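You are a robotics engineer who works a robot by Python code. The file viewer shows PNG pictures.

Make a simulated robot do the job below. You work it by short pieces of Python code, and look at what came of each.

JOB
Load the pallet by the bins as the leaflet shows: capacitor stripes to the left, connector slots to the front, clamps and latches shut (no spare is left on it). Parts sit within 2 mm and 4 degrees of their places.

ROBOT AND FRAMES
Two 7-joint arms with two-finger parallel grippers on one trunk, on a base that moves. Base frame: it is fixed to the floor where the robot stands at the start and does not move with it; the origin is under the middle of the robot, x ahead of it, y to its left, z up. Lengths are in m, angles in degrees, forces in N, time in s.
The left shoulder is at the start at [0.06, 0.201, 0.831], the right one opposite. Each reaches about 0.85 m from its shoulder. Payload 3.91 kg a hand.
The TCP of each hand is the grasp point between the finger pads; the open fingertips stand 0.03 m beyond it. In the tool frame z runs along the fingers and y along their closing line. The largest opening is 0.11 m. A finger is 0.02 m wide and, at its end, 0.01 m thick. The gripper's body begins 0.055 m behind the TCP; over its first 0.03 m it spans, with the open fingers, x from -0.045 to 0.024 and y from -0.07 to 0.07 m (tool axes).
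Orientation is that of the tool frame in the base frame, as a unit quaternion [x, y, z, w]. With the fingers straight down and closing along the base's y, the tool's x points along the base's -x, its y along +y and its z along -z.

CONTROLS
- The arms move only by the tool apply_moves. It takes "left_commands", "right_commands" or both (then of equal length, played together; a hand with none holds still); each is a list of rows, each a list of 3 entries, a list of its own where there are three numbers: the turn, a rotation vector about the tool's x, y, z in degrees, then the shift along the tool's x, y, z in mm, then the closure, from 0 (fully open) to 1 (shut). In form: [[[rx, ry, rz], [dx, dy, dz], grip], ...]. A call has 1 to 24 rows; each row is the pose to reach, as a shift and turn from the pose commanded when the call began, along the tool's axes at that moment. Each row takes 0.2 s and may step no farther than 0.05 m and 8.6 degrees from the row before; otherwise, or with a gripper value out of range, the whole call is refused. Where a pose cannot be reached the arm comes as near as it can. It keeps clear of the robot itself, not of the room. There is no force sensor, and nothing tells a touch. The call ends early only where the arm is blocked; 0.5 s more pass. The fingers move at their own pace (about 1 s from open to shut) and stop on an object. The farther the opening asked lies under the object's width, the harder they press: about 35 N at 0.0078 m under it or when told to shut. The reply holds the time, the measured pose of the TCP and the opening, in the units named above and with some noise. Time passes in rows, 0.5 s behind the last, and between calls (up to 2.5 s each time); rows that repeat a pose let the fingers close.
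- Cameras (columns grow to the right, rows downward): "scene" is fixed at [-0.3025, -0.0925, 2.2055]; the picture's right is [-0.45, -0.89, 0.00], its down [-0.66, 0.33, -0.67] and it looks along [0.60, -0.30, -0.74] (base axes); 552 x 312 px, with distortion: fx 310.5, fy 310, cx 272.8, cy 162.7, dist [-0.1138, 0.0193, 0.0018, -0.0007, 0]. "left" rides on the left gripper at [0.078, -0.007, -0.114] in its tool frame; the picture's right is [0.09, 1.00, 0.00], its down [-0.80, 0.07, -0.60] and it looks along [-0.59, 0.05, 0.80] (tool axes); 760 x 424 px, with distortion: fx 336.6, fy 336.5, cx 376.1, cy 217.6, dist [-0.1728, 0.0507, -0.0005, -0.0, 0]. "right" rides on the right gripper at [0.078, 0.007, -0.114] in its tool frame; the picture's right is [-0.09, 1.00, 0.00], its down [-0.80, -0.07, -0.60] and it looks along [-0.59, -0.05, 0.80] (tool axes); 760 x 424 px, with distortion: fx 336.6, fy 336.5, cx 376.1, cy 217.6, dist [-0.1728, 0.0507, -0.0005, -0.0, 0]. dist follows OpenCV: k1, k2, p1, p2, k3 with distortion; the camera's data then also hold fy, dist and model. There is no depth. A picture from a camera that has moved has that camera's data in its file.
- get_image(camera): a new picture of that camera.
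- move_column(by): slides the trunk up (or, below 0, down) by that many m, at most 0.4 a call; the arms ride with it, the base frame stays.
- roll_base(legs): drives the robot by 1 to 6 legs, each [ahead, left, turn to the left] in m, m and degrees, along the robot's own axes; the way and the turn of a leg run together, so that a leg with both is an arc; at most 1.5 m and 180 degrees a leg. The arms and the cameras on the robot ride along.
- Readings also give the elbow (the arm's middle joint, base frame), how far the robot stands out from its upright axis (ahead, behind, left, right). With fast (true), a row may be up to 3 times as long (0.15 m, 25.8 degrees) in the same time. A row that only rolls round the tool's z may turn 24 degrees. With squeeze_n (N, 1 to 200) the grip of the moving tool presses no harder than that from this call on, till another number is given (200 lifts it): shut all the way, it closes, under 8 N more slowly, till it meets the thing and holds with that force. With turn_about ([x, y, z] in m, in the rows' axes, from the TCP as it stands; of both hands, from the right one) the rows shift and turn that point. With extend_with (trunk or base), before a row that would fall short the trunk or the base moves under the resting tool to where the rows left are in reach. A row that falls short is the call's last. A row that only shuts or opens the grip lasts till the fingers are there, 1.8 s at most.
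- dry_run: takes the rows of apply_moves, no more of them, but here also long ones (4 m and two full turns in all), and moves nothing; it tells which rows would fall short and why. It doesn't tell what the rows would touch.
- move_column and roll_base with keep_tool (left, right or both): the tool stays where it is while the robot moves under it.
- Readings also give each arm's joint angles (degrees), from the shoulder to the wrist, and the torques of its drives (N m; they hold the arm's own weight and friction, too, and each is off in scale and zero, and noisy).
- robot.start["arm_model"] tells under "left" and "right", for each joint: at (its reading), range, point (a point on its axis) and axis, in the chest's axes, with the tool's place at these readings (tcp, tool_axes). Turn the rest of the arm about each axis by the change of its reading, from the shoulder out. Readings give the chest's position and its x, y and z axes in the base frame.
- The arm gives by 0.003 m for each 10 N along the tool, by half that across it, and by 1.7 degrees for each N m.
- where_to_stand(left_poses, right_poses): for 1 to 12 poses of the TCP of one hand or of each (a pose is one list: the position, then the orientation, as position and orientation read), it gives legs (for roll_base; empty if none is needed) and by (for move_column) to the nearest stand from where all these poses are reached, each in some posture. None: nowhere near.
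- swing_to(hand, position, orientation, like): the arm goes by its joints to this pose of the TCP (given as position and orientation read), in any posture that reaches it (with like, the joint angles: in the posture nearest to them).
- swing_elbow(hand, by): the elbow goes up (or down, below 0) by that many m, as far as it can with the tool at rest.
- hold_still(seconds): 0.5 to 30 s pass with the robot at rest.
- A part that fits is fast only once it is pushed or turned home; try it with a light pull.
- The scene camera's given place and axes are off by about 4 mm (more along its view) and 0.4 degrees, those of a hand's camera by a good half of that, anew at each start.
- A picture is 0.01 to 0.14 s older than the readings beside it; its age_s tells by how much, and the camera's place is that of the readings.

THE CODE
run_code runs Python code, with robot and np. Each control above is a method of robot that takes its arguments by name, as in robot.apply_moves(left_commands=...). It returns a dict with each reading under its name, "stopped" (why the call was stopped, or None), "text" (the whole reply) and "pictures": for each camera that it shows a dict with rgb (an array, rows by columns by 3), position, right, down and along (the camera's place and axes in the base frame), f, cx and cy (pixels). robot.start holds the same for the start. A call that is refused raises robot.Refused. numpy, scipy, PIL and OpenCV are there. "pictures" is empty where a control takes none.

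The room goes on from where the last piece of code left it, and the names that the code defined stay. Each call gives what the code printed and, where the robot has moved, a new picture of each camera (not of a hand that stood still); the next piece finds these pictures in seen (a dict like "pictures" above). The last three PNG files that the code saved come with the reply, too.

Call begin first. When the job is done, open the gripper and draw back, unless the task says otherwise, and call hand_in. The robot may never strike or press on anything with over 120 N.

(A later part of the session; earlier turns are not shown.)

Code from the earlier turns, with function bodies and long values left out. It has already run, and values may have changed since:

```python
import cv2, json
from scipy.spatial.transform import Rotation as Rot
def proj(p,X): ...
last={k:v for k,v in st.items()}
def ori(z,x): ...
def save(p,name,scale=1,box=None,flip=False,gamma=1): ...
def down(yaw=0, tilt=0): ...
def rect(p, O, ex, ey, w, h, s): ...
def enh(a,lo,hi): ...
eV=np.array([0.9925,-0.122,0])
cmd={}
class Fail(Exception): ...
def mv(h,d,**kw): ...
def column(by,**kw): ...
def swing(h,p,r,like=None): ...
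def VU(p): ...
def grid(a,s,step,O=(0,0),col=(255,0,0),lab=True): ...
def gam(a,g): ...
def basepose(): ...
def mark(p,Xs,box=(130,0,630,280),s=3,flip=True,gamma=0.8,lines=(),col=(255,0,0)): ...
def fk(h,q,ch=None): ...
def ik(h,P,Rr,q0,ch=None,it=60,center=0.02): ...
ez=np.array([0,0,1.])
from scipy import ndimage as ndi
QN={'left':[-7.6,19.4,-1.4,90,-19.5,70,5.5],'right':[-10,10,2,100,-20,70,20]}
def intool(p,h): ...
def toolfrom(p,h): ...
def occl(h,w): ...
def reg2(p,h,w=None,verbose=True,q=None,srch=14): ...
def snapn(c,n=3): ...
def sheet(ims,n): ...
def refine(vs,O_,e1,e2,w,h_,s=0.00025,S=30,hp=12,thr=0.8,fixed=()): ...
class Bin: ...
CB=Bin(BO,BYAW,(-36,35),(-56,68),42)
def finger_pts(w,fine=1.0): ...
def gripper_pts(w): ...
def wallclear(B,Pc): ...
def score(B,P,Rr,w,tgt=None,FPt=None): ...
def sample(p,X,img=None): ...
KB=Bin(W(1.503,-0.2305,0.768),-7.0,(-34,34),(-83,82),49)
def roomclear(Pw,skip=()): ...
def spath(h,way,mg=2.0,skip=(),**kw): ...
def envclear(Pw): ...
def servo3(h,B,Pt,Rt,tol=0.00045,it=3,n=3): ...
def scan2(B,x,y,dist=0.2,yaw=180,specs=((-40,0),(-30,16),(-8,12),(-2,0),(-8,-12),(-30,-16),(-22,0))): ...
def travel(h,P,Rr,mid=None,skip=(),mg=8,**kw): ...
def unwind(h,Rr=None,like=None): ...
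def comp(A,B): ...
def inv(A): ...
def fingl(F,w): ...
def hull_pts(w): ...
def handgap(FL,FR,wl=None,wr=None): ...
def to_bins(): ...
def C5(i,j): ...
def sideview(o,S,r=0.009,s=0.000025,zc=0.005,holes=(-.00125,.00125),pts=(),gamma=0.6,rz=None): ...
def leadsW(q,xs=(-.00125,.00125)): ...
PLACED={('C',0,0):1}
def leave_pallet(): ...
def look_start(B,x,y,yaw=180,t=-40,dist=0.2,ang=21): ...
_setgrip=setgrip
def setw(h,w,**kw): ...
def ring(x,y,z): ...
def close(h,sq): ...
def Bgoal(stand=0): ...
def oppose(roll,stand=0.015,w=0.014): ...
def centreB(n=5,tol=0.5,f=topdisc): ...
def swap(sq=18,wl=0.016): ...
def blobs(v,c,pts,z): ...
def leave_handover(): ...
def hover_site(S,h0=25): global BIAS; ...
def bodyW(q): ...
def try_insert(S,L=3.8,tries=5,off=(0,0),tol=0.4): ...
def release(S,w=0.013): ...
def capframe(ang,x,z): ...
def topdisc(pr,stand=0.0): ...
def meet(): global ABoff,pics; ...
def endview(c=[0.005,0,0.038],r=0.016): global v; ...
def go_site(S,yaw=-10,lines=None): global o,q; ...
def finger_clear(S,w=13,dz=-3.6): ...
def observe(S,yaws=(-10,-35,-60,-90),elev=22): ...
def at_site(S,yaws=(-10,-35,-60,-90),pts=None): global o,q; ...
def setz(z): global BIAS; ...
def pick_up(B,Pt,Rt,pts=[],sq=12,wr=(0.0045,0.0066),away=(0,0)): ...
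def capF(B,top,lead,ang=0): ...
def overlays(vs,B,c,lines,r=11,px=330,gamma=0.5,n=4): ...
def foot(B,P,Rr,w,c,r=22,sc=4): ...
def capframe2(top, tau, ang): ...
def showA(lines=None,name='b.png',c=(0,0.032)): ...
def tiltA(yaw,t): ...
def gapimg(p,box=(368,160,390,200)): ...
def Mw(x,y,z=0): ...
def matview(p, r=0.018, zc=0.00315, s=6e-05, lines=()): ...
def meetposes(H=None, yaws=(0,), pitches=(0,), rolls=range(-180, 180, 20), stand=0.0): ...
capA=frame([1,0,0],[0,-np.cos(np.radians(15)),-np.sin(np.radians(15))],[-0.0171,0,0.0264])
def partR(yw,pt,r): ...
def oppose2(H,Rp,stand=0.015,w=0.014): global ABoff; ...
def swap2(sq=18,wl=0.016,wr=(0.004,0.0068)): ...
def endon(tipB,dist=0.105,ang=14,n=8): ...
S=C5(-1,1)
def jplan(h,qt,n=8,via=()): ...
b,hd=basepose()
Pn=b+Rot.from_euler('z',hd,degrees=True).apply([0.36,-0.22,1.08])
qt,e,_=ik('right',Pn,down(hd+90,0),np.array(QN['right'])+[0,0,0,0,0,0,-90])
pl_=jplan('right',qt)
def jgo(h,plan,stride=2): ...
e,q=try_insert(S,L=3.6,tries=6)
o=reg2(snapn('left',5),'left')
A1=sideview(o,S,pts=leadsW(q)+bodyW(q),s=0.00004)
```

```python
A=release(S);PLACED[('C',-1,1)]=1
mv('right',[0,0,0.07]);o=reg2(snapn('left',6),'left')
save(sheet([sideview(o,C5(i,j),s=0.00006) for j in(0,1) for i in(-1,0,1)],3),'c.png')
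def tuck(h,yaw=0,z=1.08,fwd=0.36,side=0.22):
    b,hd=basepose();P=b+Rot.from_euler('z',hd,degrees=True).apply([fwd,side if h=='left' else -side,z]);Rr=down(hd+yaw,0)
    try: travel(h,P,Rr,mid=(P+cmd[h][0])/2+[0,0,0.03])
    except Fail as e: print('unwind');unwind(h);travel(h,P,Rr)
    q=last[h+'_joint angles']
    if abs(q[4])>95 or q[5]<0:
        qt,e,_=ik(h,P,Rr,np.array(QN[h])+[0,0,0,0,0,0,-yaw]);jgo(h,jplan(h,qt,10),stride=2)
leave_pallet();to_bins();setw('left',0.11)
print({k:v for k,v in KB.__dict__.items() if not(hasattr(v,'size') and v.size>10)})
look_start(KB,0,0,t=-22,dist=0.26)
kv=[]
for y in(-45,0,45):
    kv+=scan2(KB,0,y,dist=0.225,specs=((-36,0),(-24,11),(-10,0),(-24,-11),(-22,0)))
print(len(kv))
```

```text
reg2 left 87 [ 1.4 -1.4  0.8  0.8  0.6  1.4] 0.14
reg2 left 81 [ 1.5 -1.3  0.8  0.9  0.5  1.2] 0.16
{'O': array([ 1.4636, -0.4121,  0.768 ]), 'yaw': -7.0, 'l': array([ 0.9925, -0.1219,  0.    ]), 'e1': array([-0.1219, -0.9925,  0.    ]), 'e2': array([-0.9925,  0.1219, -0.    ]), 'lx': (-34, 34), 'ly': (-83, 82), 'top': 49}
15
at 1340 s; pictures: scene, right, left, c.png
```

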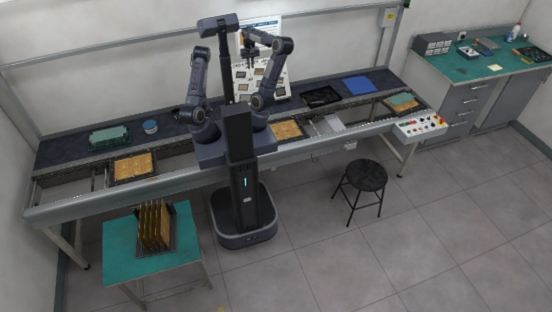

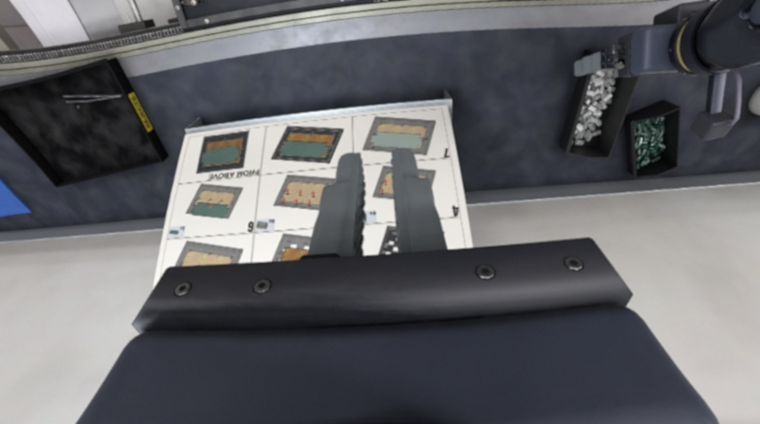

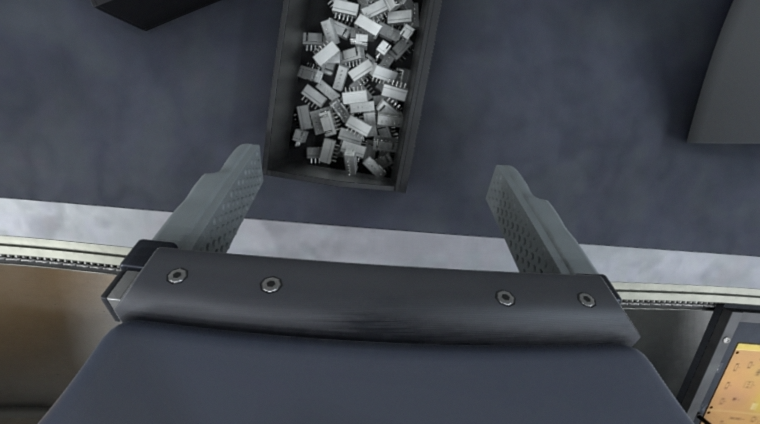

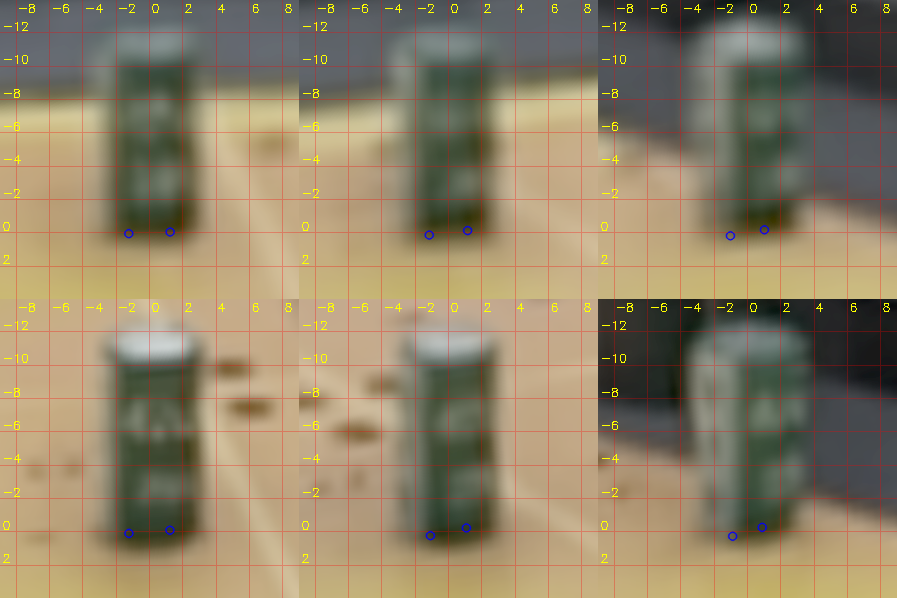

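```python
import time
def kmap(kv,ref=5,B=None):
    B=KB;t0=time.time()
    order=[kv[ref]]+[p for i,p in enumerate(kv) if i!=ref]
    v2=refine(order,B.O+0.012*ez,B.e1,B.e2,280,640,S=36,hp=14,thr=0.82)
    global sweep_gs
    hh,ww,s=720,320,0.00025;yy,xx=np.mgrid[:hh,:ww];X0=B.O+s*((xx-(ww-1)/2)[...,None]*B.e1+(yy-(hh-1)/2)[...,None]*B.e2)
    gs=[]
    for p in v2:
        g=p['rgbf'].mean(2);m=~occl('left',p['w']);a=sample(p,X0[200:520,60:260]+0.012*ez,np.dstack([g,m]).astype(np.float32));nrm=np.percentile(a[...,0][a[...,1]>.99],75)
        gs.append(np.dstack([(g/nrm).clip(0,2)**0.7*150,m]).astype(np.float32))
    zs=np.arange(0.002,0.032,0.0008);C=[];M=[]
    for z in zs:
        A=np.array([sample(p,X0+z*ez,g) for p,g in zip(v2,gs)]);ok=(A[...,1]>0.99).astype(np.float32);A=A[...,0]
        for i,p in enumerate(v2):
            c=B.c(p['position']);t=(B.top-z*1e3)/(c[2]-z*1e3);x=(xx-(ww-1)/2)*.25;y=(yy-(hh-1)/2)*.25
            ok[i]*=(np.abs(x+(c[0]-x)*t)<35)&(np.abs(y+(c[1]-y)*t)<83)|(np.abs(x)>35)|(np.abs(y)>83)
        Hp=np.array([a-cv2.GaussianBlur(a,(0,0),7)*0.75 for a in A]);n=ok.sum(0)
        mu=(Hp*ok).sum(0)/np.maximum(n,1);wt=ok/(1+((Hp-mu)/8)**2);mu=(Hp*wt).sum(0)/np.maximum(wt.sum(0),1e-3)
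        d=(np.minimum(np.abs(Hp-mu),18)*ok).sum(0)/np.maximum(n-1,.5);d[n<3]=14
        C.append(cv2.GaussianBlur(d,(0,0),3.0));M.append((A*wt).sum(0)/np.maximum(wt.sum(0),1e-3))
    C=np.array(C);k=C.argmin(0);kk=np.clip(k,1,len(zs)-2);c0,c1,c2=C[kk-1,yy,xx],C[kk,yy,xx],C[kk+1,yy,xx]
    zz=zs[kk]+np.clip(.5*(c0-c2)/np.maximum(c0-2*c1+c2,1e-6),-1,1)*0.0008
    B.H=ndi.median_filter(zz,7);B.Or=np.repeat(np.array(M)[k,yy,xx].clip(0,255).astype(np.uint8)[...,None],3,2);B.s=0.25;B.Z=B.H*1e3;B.vs=v2;print(time.time()-t0)
kmap(kv)
def zoomK(x,y,r=42,sc=2.3,zmax=0.03):
    B=KB;hh,ww=B.H.shape;n=int(r/B.s);i=int(round(y/B.s+hh/2));j=int(round(x/B.s+ww/2));f=lambda a:np.pad(a,[(n,n),(n,n)]+[(0,0)]*(a.ndim-2))[i:i+2*n,j:j+2*n]
    Or=f(B.Or);c=cv2.applyColorMap(np.clip(f(B.H)/zmax*255,0,255).astype(np.uint8),cv2.COLORMAP_TURBO)[...,::-1];c=(c*(0.15+0.85*np.clip((Or[...,1:2]-40.)/90.,0,1))).astype(np.uint8)
    g=lambda a:grid(cv2.resize(a,None,fx=sc,fy=sc,interpolation=cv2.INTER_CUBIC),B.s*1e-3/sc,0.01 if r>25 else 0.005,((j-ww/2)*B.s*1e-3,(i-hh/2)*B.s*1e-3))
    return np.hstack([g(enh(Or,10,220)),g(c)])
save(zoomK(0,-42),'a.png');save(zoomK(0,42),'b.png')
```

```text
refine tracks 120 rms 0.26 max shift 1.4
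36.097925424575806
at 1340 s; pictures: a.png, b.png
```

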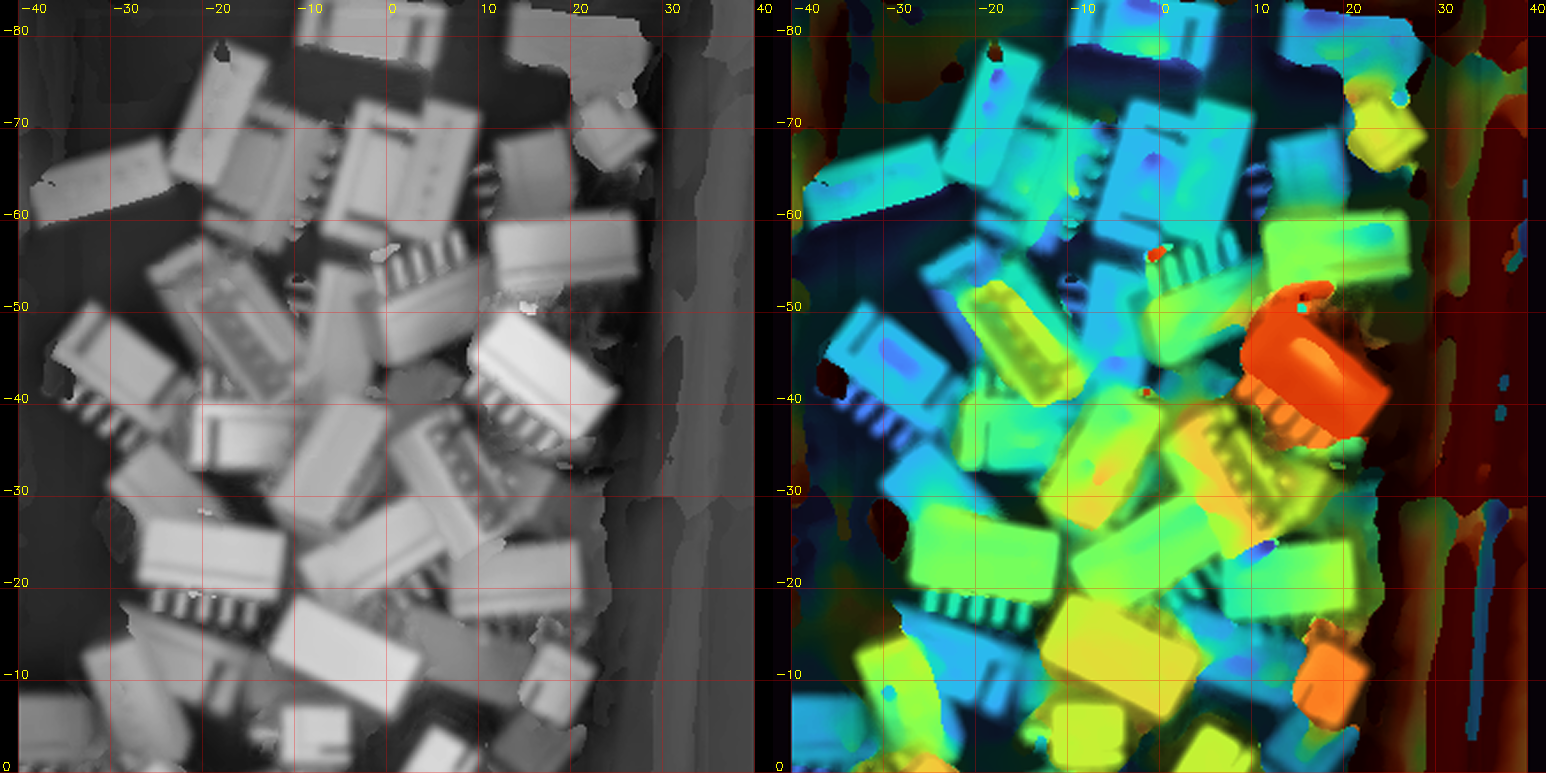

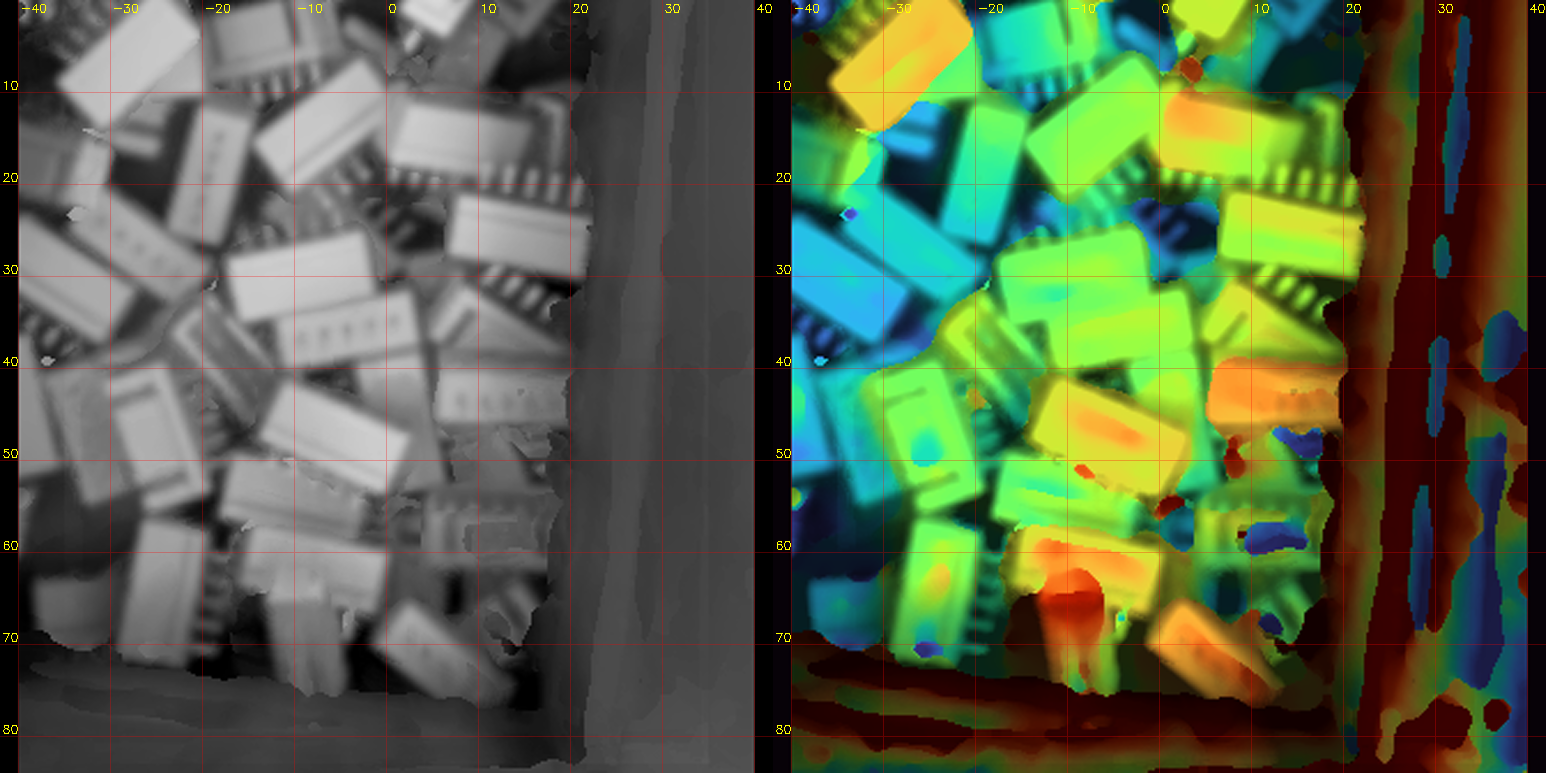

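```python
ims=[]
for i in(0,1,2,6,8,11,13):
    p=KB.vs[i];a=grid(gam(rect(p,KB.w(-8,0,49),KB.e1,KB.e2,220,440,0.0005),0.45),0.0005,0.02,(-0.008,0));cv2.putText(a,str(np.round(KB.c(p['position']))),(5,430),0,0.4,(255,255,0),1);ims.append(a)
ims2=[]
for i in(0,1,2,6,8,11,13):
    p=KB.vs[i];a=grid(gam(rect(p,KB.w(-8,0,1),KB.e1,KB.e2,220,440,0.0005),0.45),0.0005,0.02,(-0.008,0));ims2.append(a)
save(sheet(ims+ims2,7),'a.png')
```

```text
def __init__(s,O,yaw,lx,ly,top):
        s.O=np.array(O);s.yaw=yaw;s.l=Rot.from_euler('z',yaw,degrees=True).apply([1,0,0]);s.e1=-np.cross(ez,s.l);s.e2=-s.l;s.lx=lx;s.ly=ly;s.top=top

at 1340 s; pictures: a.png
```

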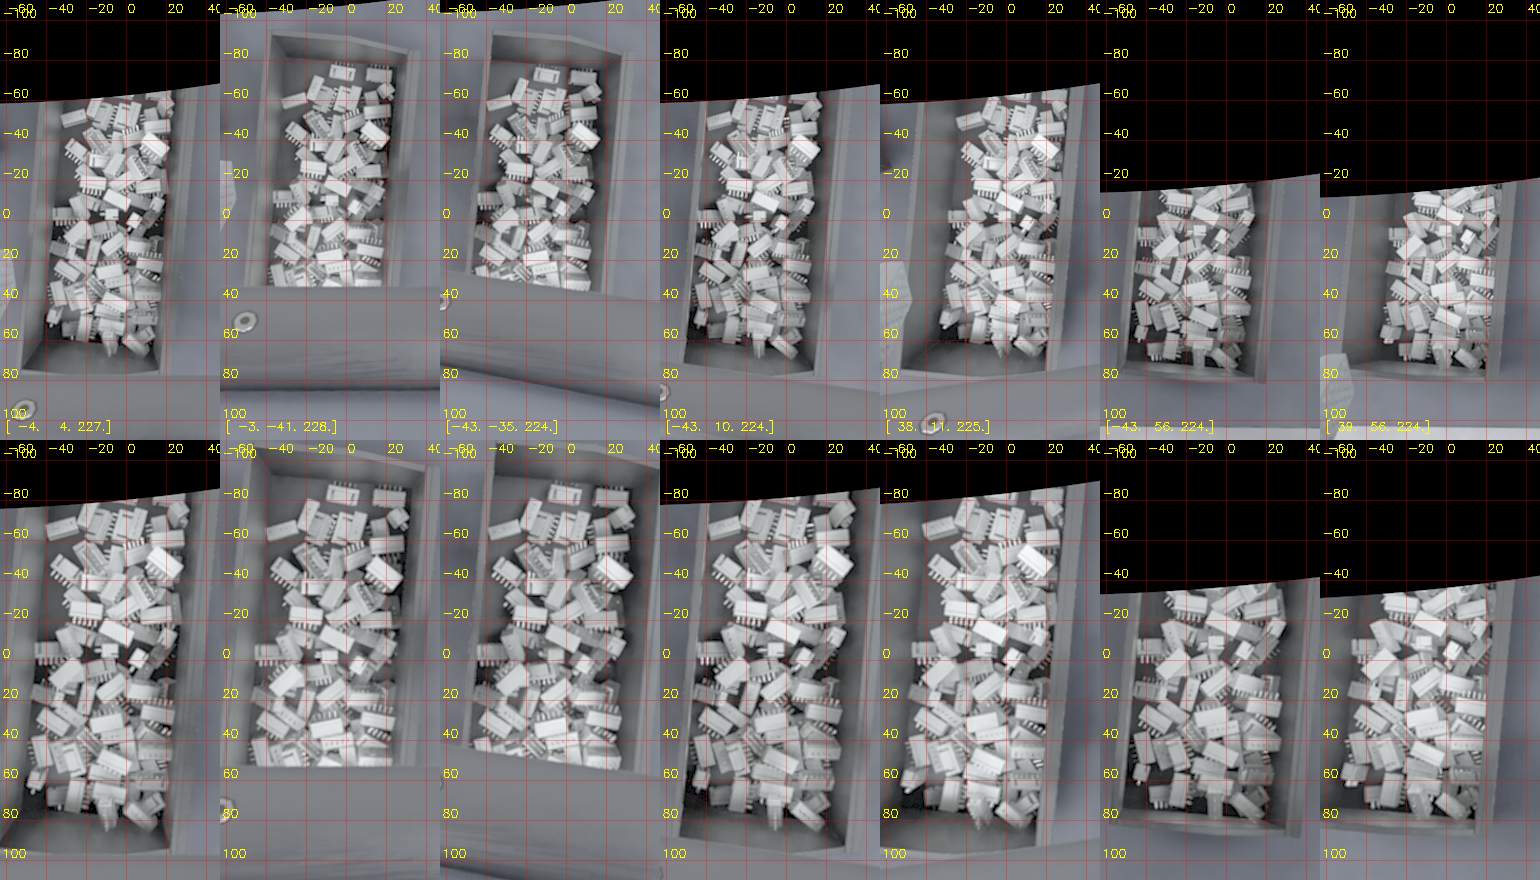

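```python
KB=Bin(KB.w(-10.4,-5,0),-12,(-34.3,34.3),(-83,83),49)
kmap(kv)
save(zoomK(0,-42),'a.png');save(zoomK(0,42),'b.png')
```

```text
refine tracks 119 rms 0.25 max shift 1.4
41.606499671936035
at 1340 s; pictures: a.png, b.png
```

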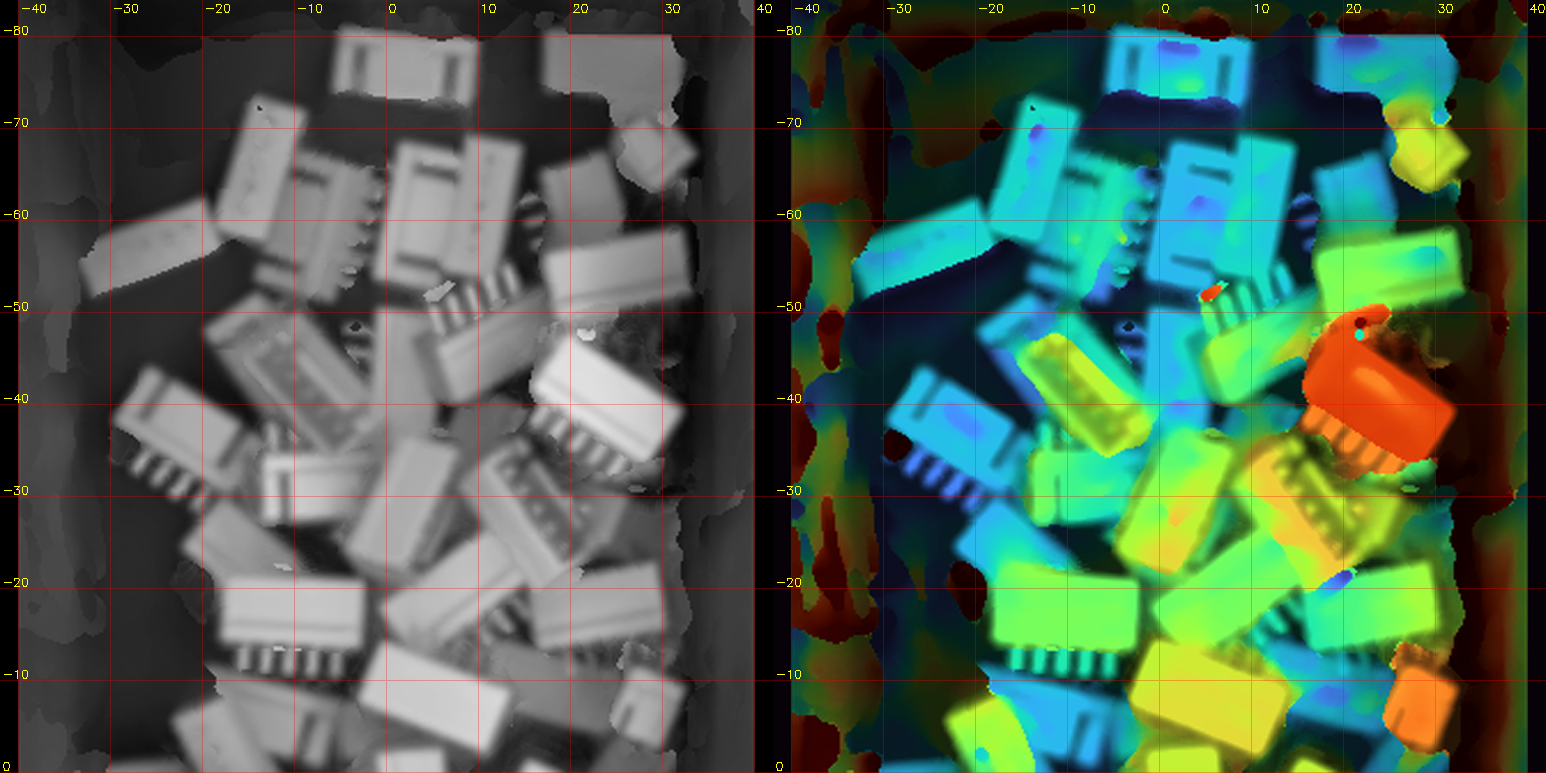

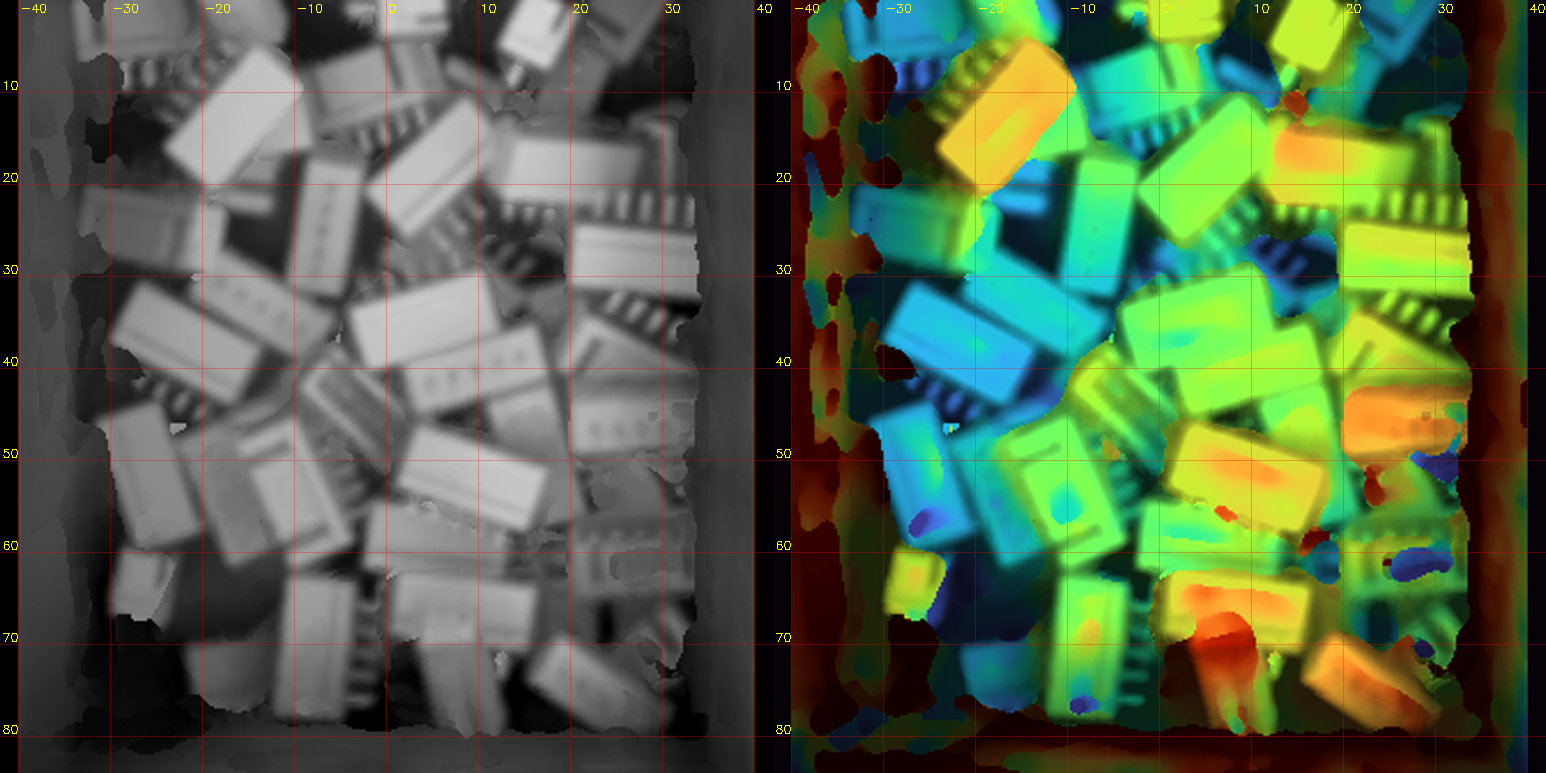

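```python
from scipy.optimize import minimize
KL,KT,KH=14.9,5.75,7.0
def kbox():
    V=np.array([(x,y,z) for x in(-KL/2,KL/2) for y in(-KT/2,KT/2) for z in(0,KH)])
    E=[]
    for i in range(8):
        for b in(4,2,1):
            if not i&b:
                ns=[np.eye(3)[k]*(1 if i&bb else -1) for k,bb in enumerate((4,2,1)) if bb!=b];E.append((V[i],V[i|b],ns))
    return E
KE=kbox()
def conlines(F):
    L=[np.array([a,b]) for a,b,_ in KE]+[np.array([(x,0.4,KH),(x,0.4,KH+3.4)]) for x in(-5,-2.5,0,2.5,5)]+[np.array([(x,KT/2,0),(x,KT/2,3.5)]) for x in(-5,5)]
    return [F[0]+F[1].apply(l*1e-3) for l in L]
_P=[];_N1=[];_N2=[];_D=[]
for a,b,ns in KE:
    n=max(3,int(np.linalg.norm(b-a)/1.5))
    for t in(np.arange(n)+.5)/n: _P.append(a+(b-a)*t);_N1.append(ns[0]);_N2.append(ns[1]);_D.append((b-a)/np.linalg.norm(b-a))
_P,_N1,_N2,_D=map(np.array,(_P,_N1,_N2,_D))
def prepv(p):
    if 'lg' not in p: p['lg']=cv2.GaussianBlur(np.log(p['rgbf'].mean(2)+25).astype(np.float32),(0,0),0.5);p['okm']=(~occl(p['h'],p['w'])).astype(np.float32)
    return p
def edgescore(F,vs,d=0.45):
    X=F[0]+F[1].apply(_P*1e-3);n1=F[1].apply(_N1);n2=F[1].apply(_N2);D=F[1].apply(_D);s=0;n=0
    for p in vs:
        v=p['position']-X;v/=np.linalg.norm(v,axis=1)[:,None];a=(n1*v).sum(1)>0;b=(n2*v).sum(1)>0;m=a|b
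        o=np.cross(D[m],v[m]);o/=np.linalg.norm(o,axis=1)[:,None]+1e-9;o*=np.sign((o*(n1+n2)[m]).sum(1))[:,None]
        uv=proj(p,np.vstack([X[m]-o*d*1e-3,X[m]+o*d*1e-3])).astype(np.float32)
        I=cv2.remap(p['lg'],uv[None,:,0],uv[None,:,1],cv2.INTER_LINEAR)[0];k=m.sum();ok=cv2.remap(p['okm'],uv[None,:k,0],uv[None,:k,1],cv2.INTER_LINEAR)[0]>.99
        df=I[:k]-I[k:];cr=(a&b)[m];s+=(np.tanh(np.where(cr,np.abs(df),np.where(df>0,df,-0.5*df))/0.2)*ok).sum();n+=ok.sum()
    return s/max(n,1)
def kframe(B,c,l,pins):
    # c: centre of the body (mm), l: length direction, pins: direction of the pins; picture axes with z up
    w=lambda d:d[0]*B.e1+d[1]*B.e2+d[2]*ez
    x=w(l)/np.linalg.norm(l);z=w(pins);z-=x*(z@x);z/=np.linalg.norm(z);return B.w(*c)-z*KH/2e3,ori(z,x)
def kcen(F): return F[0]+F[1].apply([0,0,KH/2e3])
def kfit(F,vs,rolls=(0,),pr=(1.5,15)):
    c0=kcen(F);vs=[prepv(p) for p in vs if (lambda uv:5<uv[0]<755 and 5<uv[1]<245)(proj(p,[c0])[0])];best=None
    def mk(x,r):
        R=F[1]*Rot.from_euler('x',r,degrees=True)*Rot.from_rotvec(x[3:]*[0.15,0.1,0.1]);return c0+x[:3]*1e-3-R.apply([0,0,KH/2e3]),R
    for r in rolls:
        x=np.zeros(6)
        for d in(0.9,0.45):
            x=minimize(lambda x:-edgescore(mk(x,r),vs,d)+0.004*(x@x),x,method='Nelder-Mead',options=dict(initial_simplex=x+np.vstack([np.zeros(6),np.eye(6)*d]),xatol=0.03,fatol=5e-4,maxfev=350)).x
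        s=edgescore(mk(x,r),vs)
        if best is None or s>best[0]: best=(s,mk(x,r))
    return best[1],best[0]
def kinfo(F,B=None):
    B=B or KB;w=lambda d:np.round([d@B.e1,d@B.e2,d[2]],2).tolist();M=F[1].as_matrix();return f"c {np.round(B.c(kcen(F)),1).tolist()} len {w(M[:,0])} slots {w(M[:,1])} pins {w(M[:,2])}"
t0=time.time()
K={'K2':kframe(KB,(5.2,-8.3,16.3),(0.94,0.35,0),(0.35,-0.94,0)),'K3':kframe(KB,(-16.5,12.3,18),(0.65,-0.76,0),(-0.76,-0.65,0)),'k':kframe(KB,(27,46,19),(1,0,0),(0,0,1)),
   'l':kframe(KB,(-9,-41,13.5),(0.7,0.7,0),(0,0,-1)),'s1':kframe(KB,(2.5,0.5,10.5),(0,0,1),(-1,0,0)),'s2':kframe(KB,(16,3,10.5),(0,0,1),(-0.5,0.87,0)),'K4':kframe(KB,(9.5,52,17),(0.94,0.33,0),(-0.33,0.94,0)),'K1':kframe(KB,(24,-40.5,23),(0.83,0.55,0),(-0.55,0.83,0))}
for k in K:
    K[k],s=kfit(K[k],KB.vs,rolls=(-20,0,20));print(k,round(s,2),kinfo(K[k]))
print(time.time()-t0)
def kshow(F,vs=None,n=4,r=13,px=190):
    vs=KB.vs if vs is None else vs;c=kcen(F);vs=[p for p in vs if (lambda uv:15<uv[0]<745 and 15<uv[1]<235)(proj(p,[c])[0])]
    ch=[max(vs,key=lambda p:(p['position']-c)@d) for d in(-KB.e1,KB.e1,-KB.e2,KB.e2)][:n]
    return overlays(ch,KB,KB.c(c),conlines(F),r=r,px=px,gamma=0.8,n=n)
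save(sheet([kshow(K[k]) for k in K],2),'a.png')
```

```text
K2 0.88 c [5.2, -7.9, 15.5] len [0.93, 0.36, 0.02] slots [-0.02, 0.09, -1.0] pins [0.36, -0.93, -0.09]
K3 0.78 c [-16.5, 12.7, 17.4] len [0.67, -0.74, -0.04] slots [-0.12, -0.06, -0.99] pins [-0.73, -0.67, 0.13]
k 0.7 c [27.5, 45.7, 19.1] len [1.0, -0.03, 0.01] slots [-0.03, -1.0, 0.04] pins [-0.01, 0.04, 1.0]
l 0.63 c [-8.0, -41.6, 13.0] len [0.64, 0.77, 0.04] slots [-0.65, 0.57, -0.5] pins [0.41, -0.3, -0.86]
s1 0.79 c [2.7, 0.9, 10.2] len [0.0, -0.02, 1.0] slots [-0.07, -1.0, -0.02] pins [-1.0, 0.07, 0.0]
s2 0.85 c [16.4, 3.1, 9.9] len [0.03, -0.01, 1.0] slots [-0.85, -0.53, 0.03] pins [-0.53, 0.85, 0.02]
K4 0.83 c [9.2, 52.0, 16.3] len [0.93, 0.36, 0.02] slots [0.02, -0.1, 1.0] pins [-0.36, 0.93, 0.1]
K1 0.9 c [24.2, -40.8, 24.1] len [0.83, 0.55, 0.02] slots [-0.16, 0.22, 0.96] pins [-0.53, 0.8, -0.27]
42.26918172836304
at 1340 s; pictures: a.png
```

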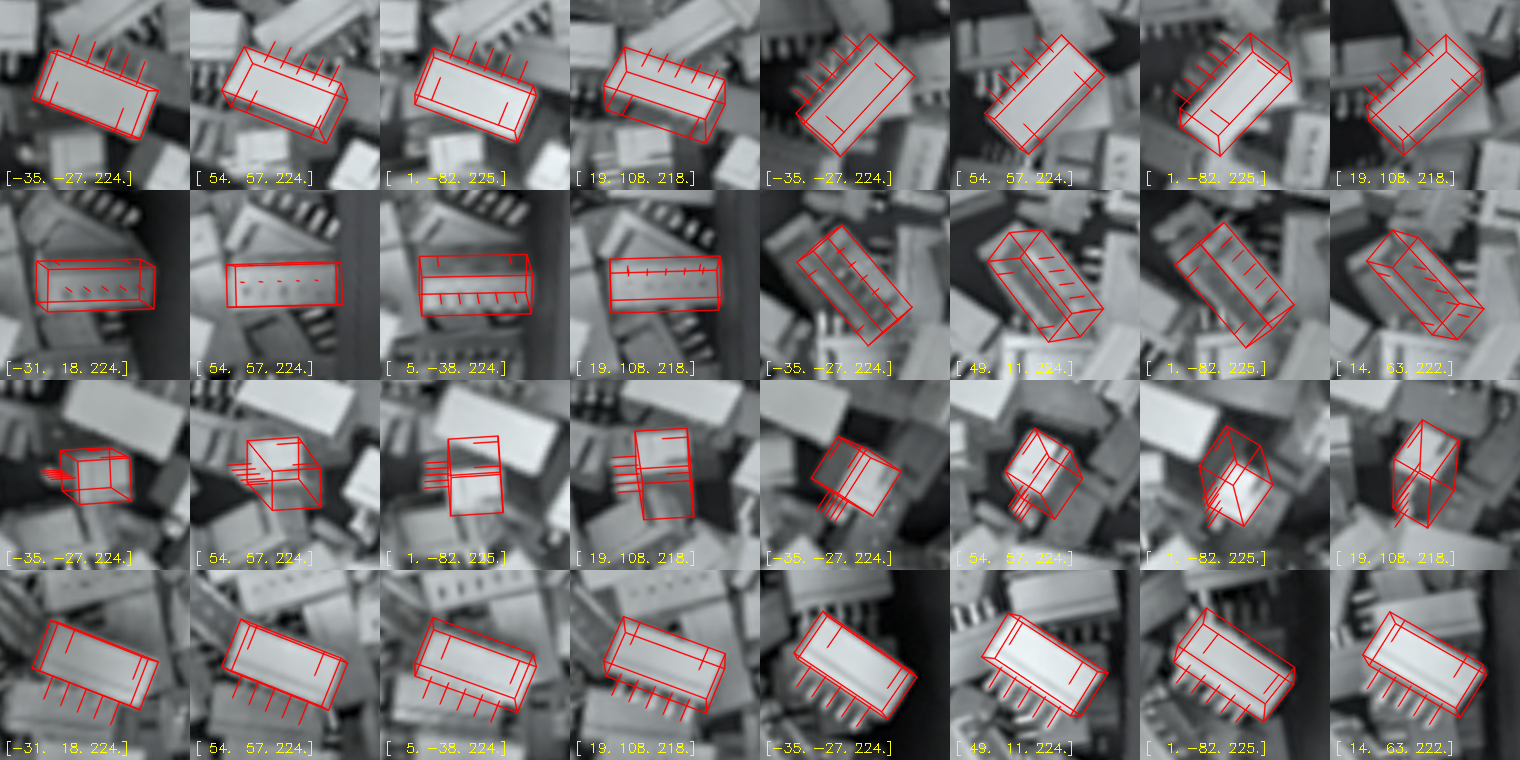

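```python
def flipslots(F): return F[0],F[1]*Rot.from_euler('z',180,degrees=True)
def kclean():
    g=KB.Or[...,0].astype(float);hh,ww=g.shape;yy,xx=np.mgrid[:hh,:ww];x=(xx-(ww-1)/2)*.25;y=(yy-(hh-1)/2)*.25
    m=ndi.binary_opening(g>78,iterations=1)&(np.abs(x)<33.5)&(np.abs(y)<81);Z=np.where(m,ndi.median_filter(KB.H,9)*1e3,3.0);KB.Z=Z;return x,y
KX,KY=kclean()
def without_k(F,Z=None,mg=0.9):
    Z=KB.Z if Z is None else Z;V=KB.c(F[0]+F[1].apply(np.array([(x,y,z) for x in(-KL/2-mg,KL/2+mg) for y in(-KT/2-mg,KT/2+mg) for z in(-mg,KH+mg)]+[(x,y,KH+4) for x in(-6,6) for y in(-1.3,1.3)])*1e-3))
    m=np.zeros(Z.shape,np.uint8);hull=cv2.convexHull((V[:,:2]/.25+[(Z.shape[1]-1)/2,(Z.shape[0]-1)/2]).astype(np.float32)).astype(np.int32);cv2.fillConvexPoly(m,hull,1)
    return np.where(m>0,np.minimum(Z,V[:8,2].min()+1),Z)
_pad=np.array([(x,z) for x in np.arange(-9.75,10,.5) for z in np.arange(10.25,30,.5)])
def kplan(F,ext=2.6,maxtilt=32,nbest=4,mina=9):
    Z=without_k(F);M=F[1].as_matrix();c=kcen(F);out=[]
    for ax,wd,(u,hu),(v_,hv) in((0,KL,(1,KT/2),(2,KH/2)),(1,KT,(0,KL/2),(2,KH/2))):
        y=M[:,ax]
        if abs(y[2])>0.45: continue
        w=wd+ext;Fp=finger_pts(w,1.0);Fc=finger_pts(wd,1.0);G=gripper_pts(w);z0=-ez+y*y[2];z0/=np.linalg.norm(z0)
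        cands=[Rot.from_rotvec(y*np.radians(t)).apply(z0) for t in range(-30,31,10)]+[s*M[:,k] for k in(u,v_) for s in(1,-1)]
        for z in cands:
            if -z[2]<np.cos(np.radians(maxtilt)): continue
            x=np.cross(y,z);Rr=ori(z,x)
            for dx in np.arange(-16,16.1,1.0):
                for dz in np.arange(-6,4.1,1.0):
                    P=c+1e-3*(dx*x+(dz-30)*z);Q=(P-c)*1e3+_pad[:,:1]*x+_pad[:,1:]*z
                    area=((np.abs(Q@M[:,u])<hu)&(np.abs(Q@M[:,v_])<hv)).sum()*.25
                    if area<mina or area>45: continue
                    sc,mx=score(KB,P,Rr,w,Z,Fp)
                    if mx>1.2: continue
                    sc2,mx2=score(KB,P-[0,0,0.001],Rr,w+1.5,Z,Fp)
                    Pp=F[1].inv().apply(P+Rr.apply(Fc)*1e-3-F[0])*1e3;m=(Pp[:,0]<1.7)&(Pp[:,0]>-19.3)&(np.abs(Pp[:,1])>2.8)&(np.abs(Pp[:,1])<17.5);dep=min(Pp[m,2].min(),7) if m.any() else 7
                    for fl in(1,-1):
                        R2=ori(z,x*fl);Pw=P+R2.apply(G)*1e-3;wc=wallclear(KB,KB.c(Pw))
                        if wc>1.5 and envclear(Pw)>8 and wallclear(CB,CB.c(Pw))>5:
                            out.append(dict(cost=sc*.3+sc2*.1-min(area,18)*0.8+5*(1+z[2])*4+(0 if dep>3.4 else 15),ax='LT'[ax],P=P,R=R2,w=w,area=area,dep=round(dep,1),pen=round(mx,1),pen2=round(mx2,1),wc=round(wc,1),tilt=round(np.degrees(np.arccos(-z[2]))),dx=dx*fl,dz=dz,yaw=round(np.degrees(np.arctan2(-(x*fl)@KB.e1*-1,(x*fl)@KB.e2)))))
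    out.sort(key=lambda o:o['cost']);return out[:nbest]
def pk(o): return {k:(round(float(v),1) if not isinstance(v,str) else v) for k,v in o.items() if k not in('P','R')}
K['K4']=flipslots(K['K4']);K['K1']=flipslots(K['K1'])
t0=time.time();PLAN={}
for k in K:
    PLAN[k]=kplan(K[k]);print(k)
    for o_ in PLAN[k][:3]: print('   ',pk(o_))
print(time.time()-t0)
```

```text
K2
    {'cost': 8.0, 'ax': 'L', 'w': 17.5, 'area': 13.0, 'dep': -12.7, 'pen': 0.0, 'pen2': 0.6, 'wc': 3.0, 'tilt': 20.0, 'dx': -7.0, 'dz': -1.0, 'yaw': 158.0}
    {'cost': 8.0, 'ax': 'L', 'w': 17.5, 'area': 13.0, 'dep': -12.7, 'pen': 0.0, 'pen2': 0.6, 'wc': 3.0, 'tilt': 20.0, 'dx': 7.0, 'dz': -1.0, 'yaw': -22.0}
    {'cost': 9.5, 'ax': 'L', 'w': 17.5, 'area': 16.5, 'dep': -9.7, 'pen': 0.7, 'pen2': 1.7, 'wc': 6.1, 'tilt': 30.0, 'dx': 8.0, 'dz': 0.0, 'yaw': 159.0}
K3
    {'cost': 3.1, 'ax': 'L', 'w': 17.5, 'area': 15.8, 'dep': -14.2, 'pen': 0.0, 'pen2': 0.8, 'wc': 1.8, 'tilt': 2.0, 'dx': -8.0, 'dz': 0.0, 'yaw': -132.0}
    {'cost': 3.1, 'ax': 'L', 'w': 17.5, 'area': 15.8, 'dep': -14.2, 'pen': 0.0, 'pen2': 0.8, 'wc': 1.8, 'tilt': 2.0, 'dx': 8.0, 'dz': 0.0, 'yaw': 48.0}
    {'cost': 3.7, 'ax': 'L', 'w': 17.5, 'area': 21.0, 'dep': -12.5, 'pen': 0.5, 'pen2': 1.5, 'wc': 2.3, 'tilt': 8.0, 'dx': -6.0, 'dz': 0.0, 'yaw': -133.0}
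k
l
s1
s2
K4
K1
12.875916242599487
at 1340 s; pictures: none, as the robot has not moved
```

```python
def showZ(name='a.png',feet=()):
    c=cv2.applyColorMap(np.clip(KB.Z/30*255,0,255).astype(np.uint8),cv2.COLORMAP_TURBO)[...,::-1];c=(c*(0.45+0.55*np.clip(KB.Or[...,:1]/190.,0,1))).astype(np.uint8)
    a=grid(cv2.resize(c,None,fx=2,fy=2,interpolation=cv2.INTER_CUBIC),0.000125,0.01)
    for o_ in feet:
        for sg in(1,-1):
            Q=KB.c(o_['P']+o_['R'].apply([(x*1e-3,sg*(o_['w']/2+y)*1e-3,0.03) for x,y in((10,0),(10,10),(-10,10),(-10,0))]))[:,:2]
            cv2.polylines(a,[((Q/.125+[319.5,719.5])*16).astype(np.int32)],True,(255,255,255),1,cv2.LINE_AA,4)
    save(np.hstack([a[:740],a[700:]]),name)
showZ(feet=[PLAN['K2'][0],PLAN['K3'][0]])
K2_={'K5':kframe(KB,(-10.3,-17.5,11),(1,0.02,0),(0,1,0)),'K6':kframe(KB,(4.7,18.3,12),(0.77,-0.64,0),(0.64,0.77,0)),'u':kframe(KB,(2,-29,14.5),(0.4,-0.9,-0.2),(0.9,0.4,-0.4)),'m':kframe(KB,(17,-28,16),(0.6,0.8,0),(-0.4,0.3,-0.85)),
 'q':kframe(KB,(-9,53,11.5),(0.4,0.92,0),(0.92,-0.4,0)),'p':kframe(KB,(-6.3,24.5,8.5),(0.1,-0.97,0.2),(0,0.2,1)),'s3':kframe(KB,(28.3,-6.5,15.5),(0,0,1),(0.45,-0.9,0)),'i':kframe(KB,(19.5,18.5,16),(0.93,0.05,-0.35),(0,1,0))}
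for k in K2_:
    K[k],s=kfit(K2_[k],KB.vs,rolls=(-15,15));PLAN[k]=kplan(K[k],maxtilt=36);print(k,round(s,2),kinfo(K[k]))
    for o_ in PLAN[k][:1]: print('   ',pk(o_))
```

```text
K5 0.87 c [-10.2, -17.4, 11.1] len [1.0, 0.04, -0.01] slots [0.01, 0.01, 1.0] pins [-0.04, 1.0, -0.01]
K6 0.75 c [5.7, 18.4, 11.8] len [0.74, -0.67, -0.05] slots [-0.02, -0.09, 1.0] pins [0.67, 0.74, 0.08]
u 0.71 c [1.5, -28.8, 14.5] len [0.38, -0.91, -0.18] slots [0.09, -0.16, 0.98] pins [0.92, 0.39, -0.02]
m 0.72 c [15.6, -28.1, 15.5] len [0.6, 0.8, -0.0] slots [-0.64, 0.48, 0.6] pins [-0.48, 0.35, -0.8]
q 0.82 c [-10.0, 53.7, 12.0] len [0.4, 0.91, 0.04] slots [-0.1, 0.09, -0.99] pins [0.91, -0.39, -0.13]
p 0.83 c [-6.4, 23.8, 7.9] len [0.16, -0.94, 0.3] slots [-0.98, -0.18, -0.03] pins [-0.08, 0.29, 0.95]
s3 0.79 c [28.4, -7.3, 15.6] len [0.03, 0.04, 1.0] slots [0.96, 0.26, -0.04] pins [0.26, -0.96, 0.03]
i 0.75 c [19.2, 17.7, 14.8] len [0.92, 0.1, -0.39] slots [0.33, 0.36, 0.87] pins [-0.22, 0.93, -0.3]
at 1340 s; pictures: a.png
```

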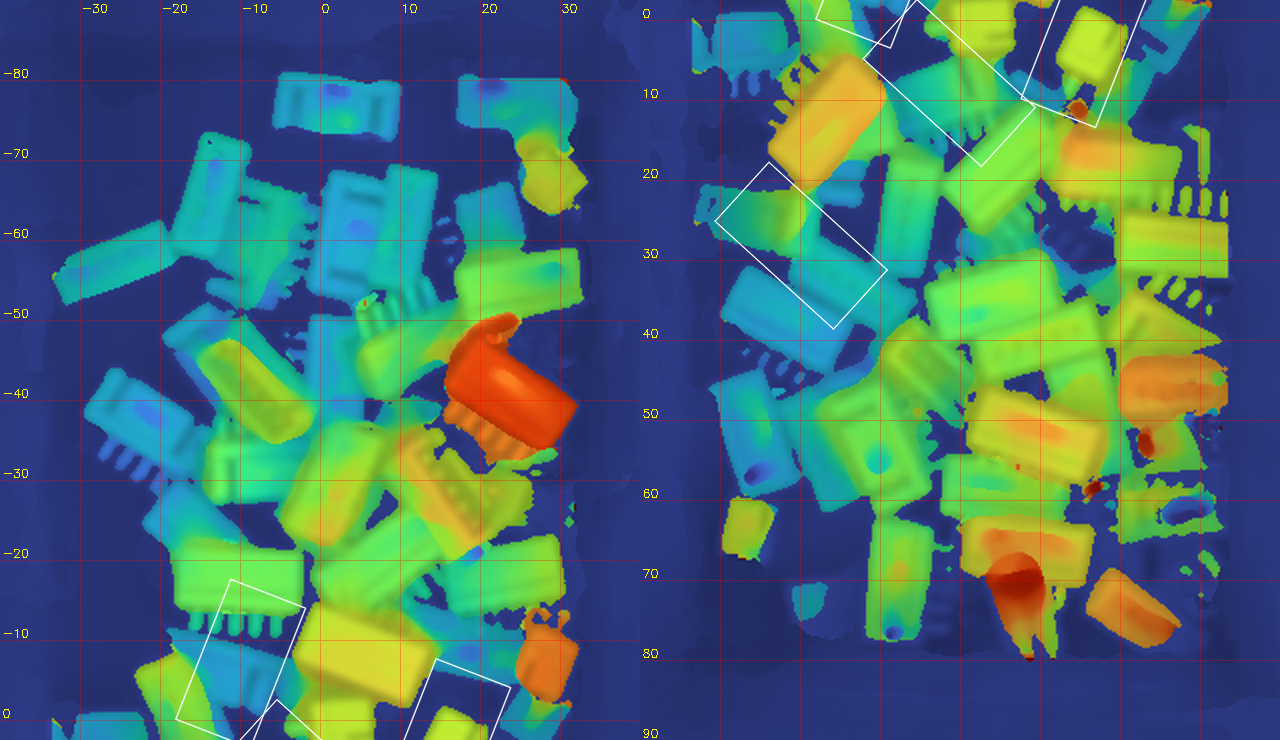

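```python
def setw2(h,w):
    if abs(last[h+'_width']-w)<0.004: _setgrip(h,w=w+0.006,squeeze_n=30)
    for i in range(4):
        r=_setgrip(h,w=w,squeeze_n=30)
        if abs(r-w)<0.0015: break
    return r
def hoverK(o_,F,hov=0.016,zb=0.001,B=None):
    B=B or KB;P=o_['P']+[0,0,zb];Rr=o_['R'];up=-Rr.apply([0,0,1]);p0=cmd['left'][0]
    travel('left',P+up*0.08,Rr,mid=[*(0.5*p0[:2]+0.5*P[:2]-0.02*eV[:2]),max(p0[2],0.95)])
    print('w',setw2('left',o_['w']*1e-3))
    spath('left',[(P+up*0.045,Rr)],step=0.015,mg=0.5);q,e=servo3('left',B,P+up*0.045,Rr,it=1)
    if q['nreg']: mv('left',e*0.7+up*(hov-0.045),step=0.01)
    q,e=servo3('left',B,P+up*hov,Rr,it=2,tol=0.0007)
    save(mark(q,[],box=(315,110,445,220),s=6,gamma=0.8,lines=conlines(F)+fingl(toolfrom(q,'left'),q['w'])),'a.png');return P,Rr,q
o_=PLAN['K3'][1];o_['w']=18.0;o_['P']=o_['P']+0.3e-3*KB.e1
Pt,Rt,q=hoverK(o_,K['K3']);print(last['left_joint angles'])
```

```text
w 0.0184
  servo3 [ 0.7  -0.71 -0.49] 136
  servo3 [0.93 0.4  0.56] 109
  servo3 [-0.32 -0.91  0.38] 102
[-34.5, 68.9, -43.9, 102.0, -138.6, -30.1, -162.2]
at 1352 s; pictures: scene, left, a.png
```

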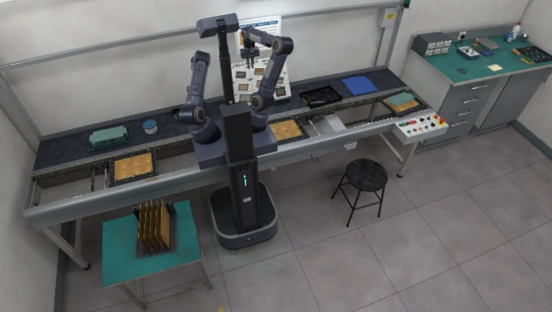

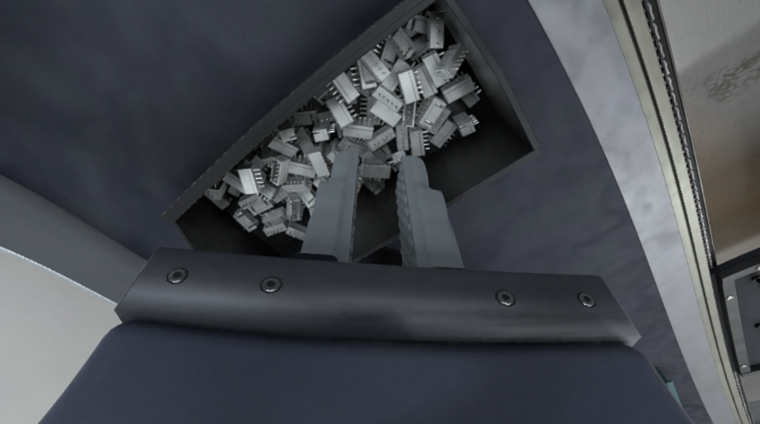

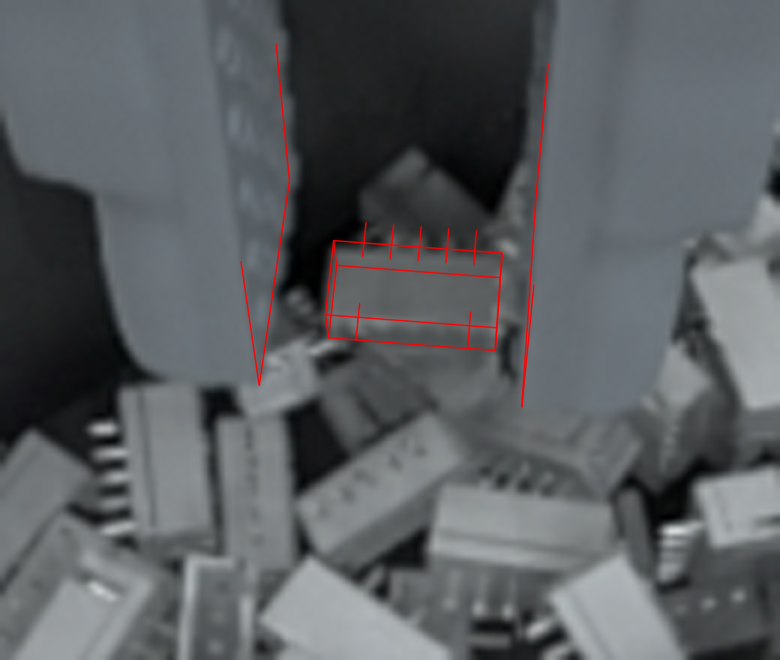

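```python
def down_closeK(B,Pt,Rt,hov=0.016,hs=(0.009,0.005,0.0025,0)):
    up=-Rt.apply([0,0,1]);q,e=servo3('left',B,Pt+up*hov,Rt,it=1);z=hov
    for b in hs:
        mv('left',e*0.5+(b-z)*up,step=0.003,free=False);z=b
        q,e=servo3('left',B,Pt+up*b,Rt,it=1)
        if e@up<-0.0019: print('blocked?');return q,None
        if b==0.005 and abs(e@Rt.apply([0,1,0]))>0.0008:
            mv('left',e*0.6+up*0.002,free=False);mv('left',-up*0.002,free=False);q,e=servo3('left',B,Pt+up*b,Rt,it=1)
    if abs(e@up)>0.0009:
        mv('left',e*0.7,free=False);q,e=servo3('left',B,Pt,Rt,it=1)
    return q,e
def pickK(F,Pt,Rt,wr=(0.0125,0.016),B=None):
    global capA
    B=B or KB;q,e=down_closeK(B,Pt,Rt);bxx=dict(box=(325,125,435,215),s=5,gamma=0.7)
    A=mark(q,[],lines=conlines(F),**bxx)
    if e is None: save(A,'a.png');return False
    capA=comp(inv(toolfrom(q,'left')),F);c=kcen(capA);capA=(capA[0]-[0,c[1],-0.0],capA[1])
    w=close('left',12);print('w',w);ok=wr[0]<w<wr[1]
    if ok:
        up=-Rt.apply([0,0,1]);mv('left',up*0.012,step=0.004,free=False);mv('left',up*0.05,step=0.015)
    p=snapn('left',3);print(p['w'])
    save(np.hstack([A,mark(intool(p,'left'),[],lines=conlines(capA),**bxx)]),'a.png');return ok and wr[0]<p['w']<wr[1]
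ok=pickK(K['K3'],Pt,Rt);print(ok,kcen(capA)*1e3)
```

```text
servo3 [-0.32 -0.91  0.39] 102
  servo3 [-0.61 -0.08 -0.23] 95
  servo3 [-0.04 -0.08 -0.34] 93
  servo3 [-0.31  0.68  0.  ] 88
  servo3 [-0.31 -0.34  0.12] 80
w 0.0143
0.0142
True [-8.678  -0.     30.9179]
at 1359 s; pictures: scene, left, a.png
```

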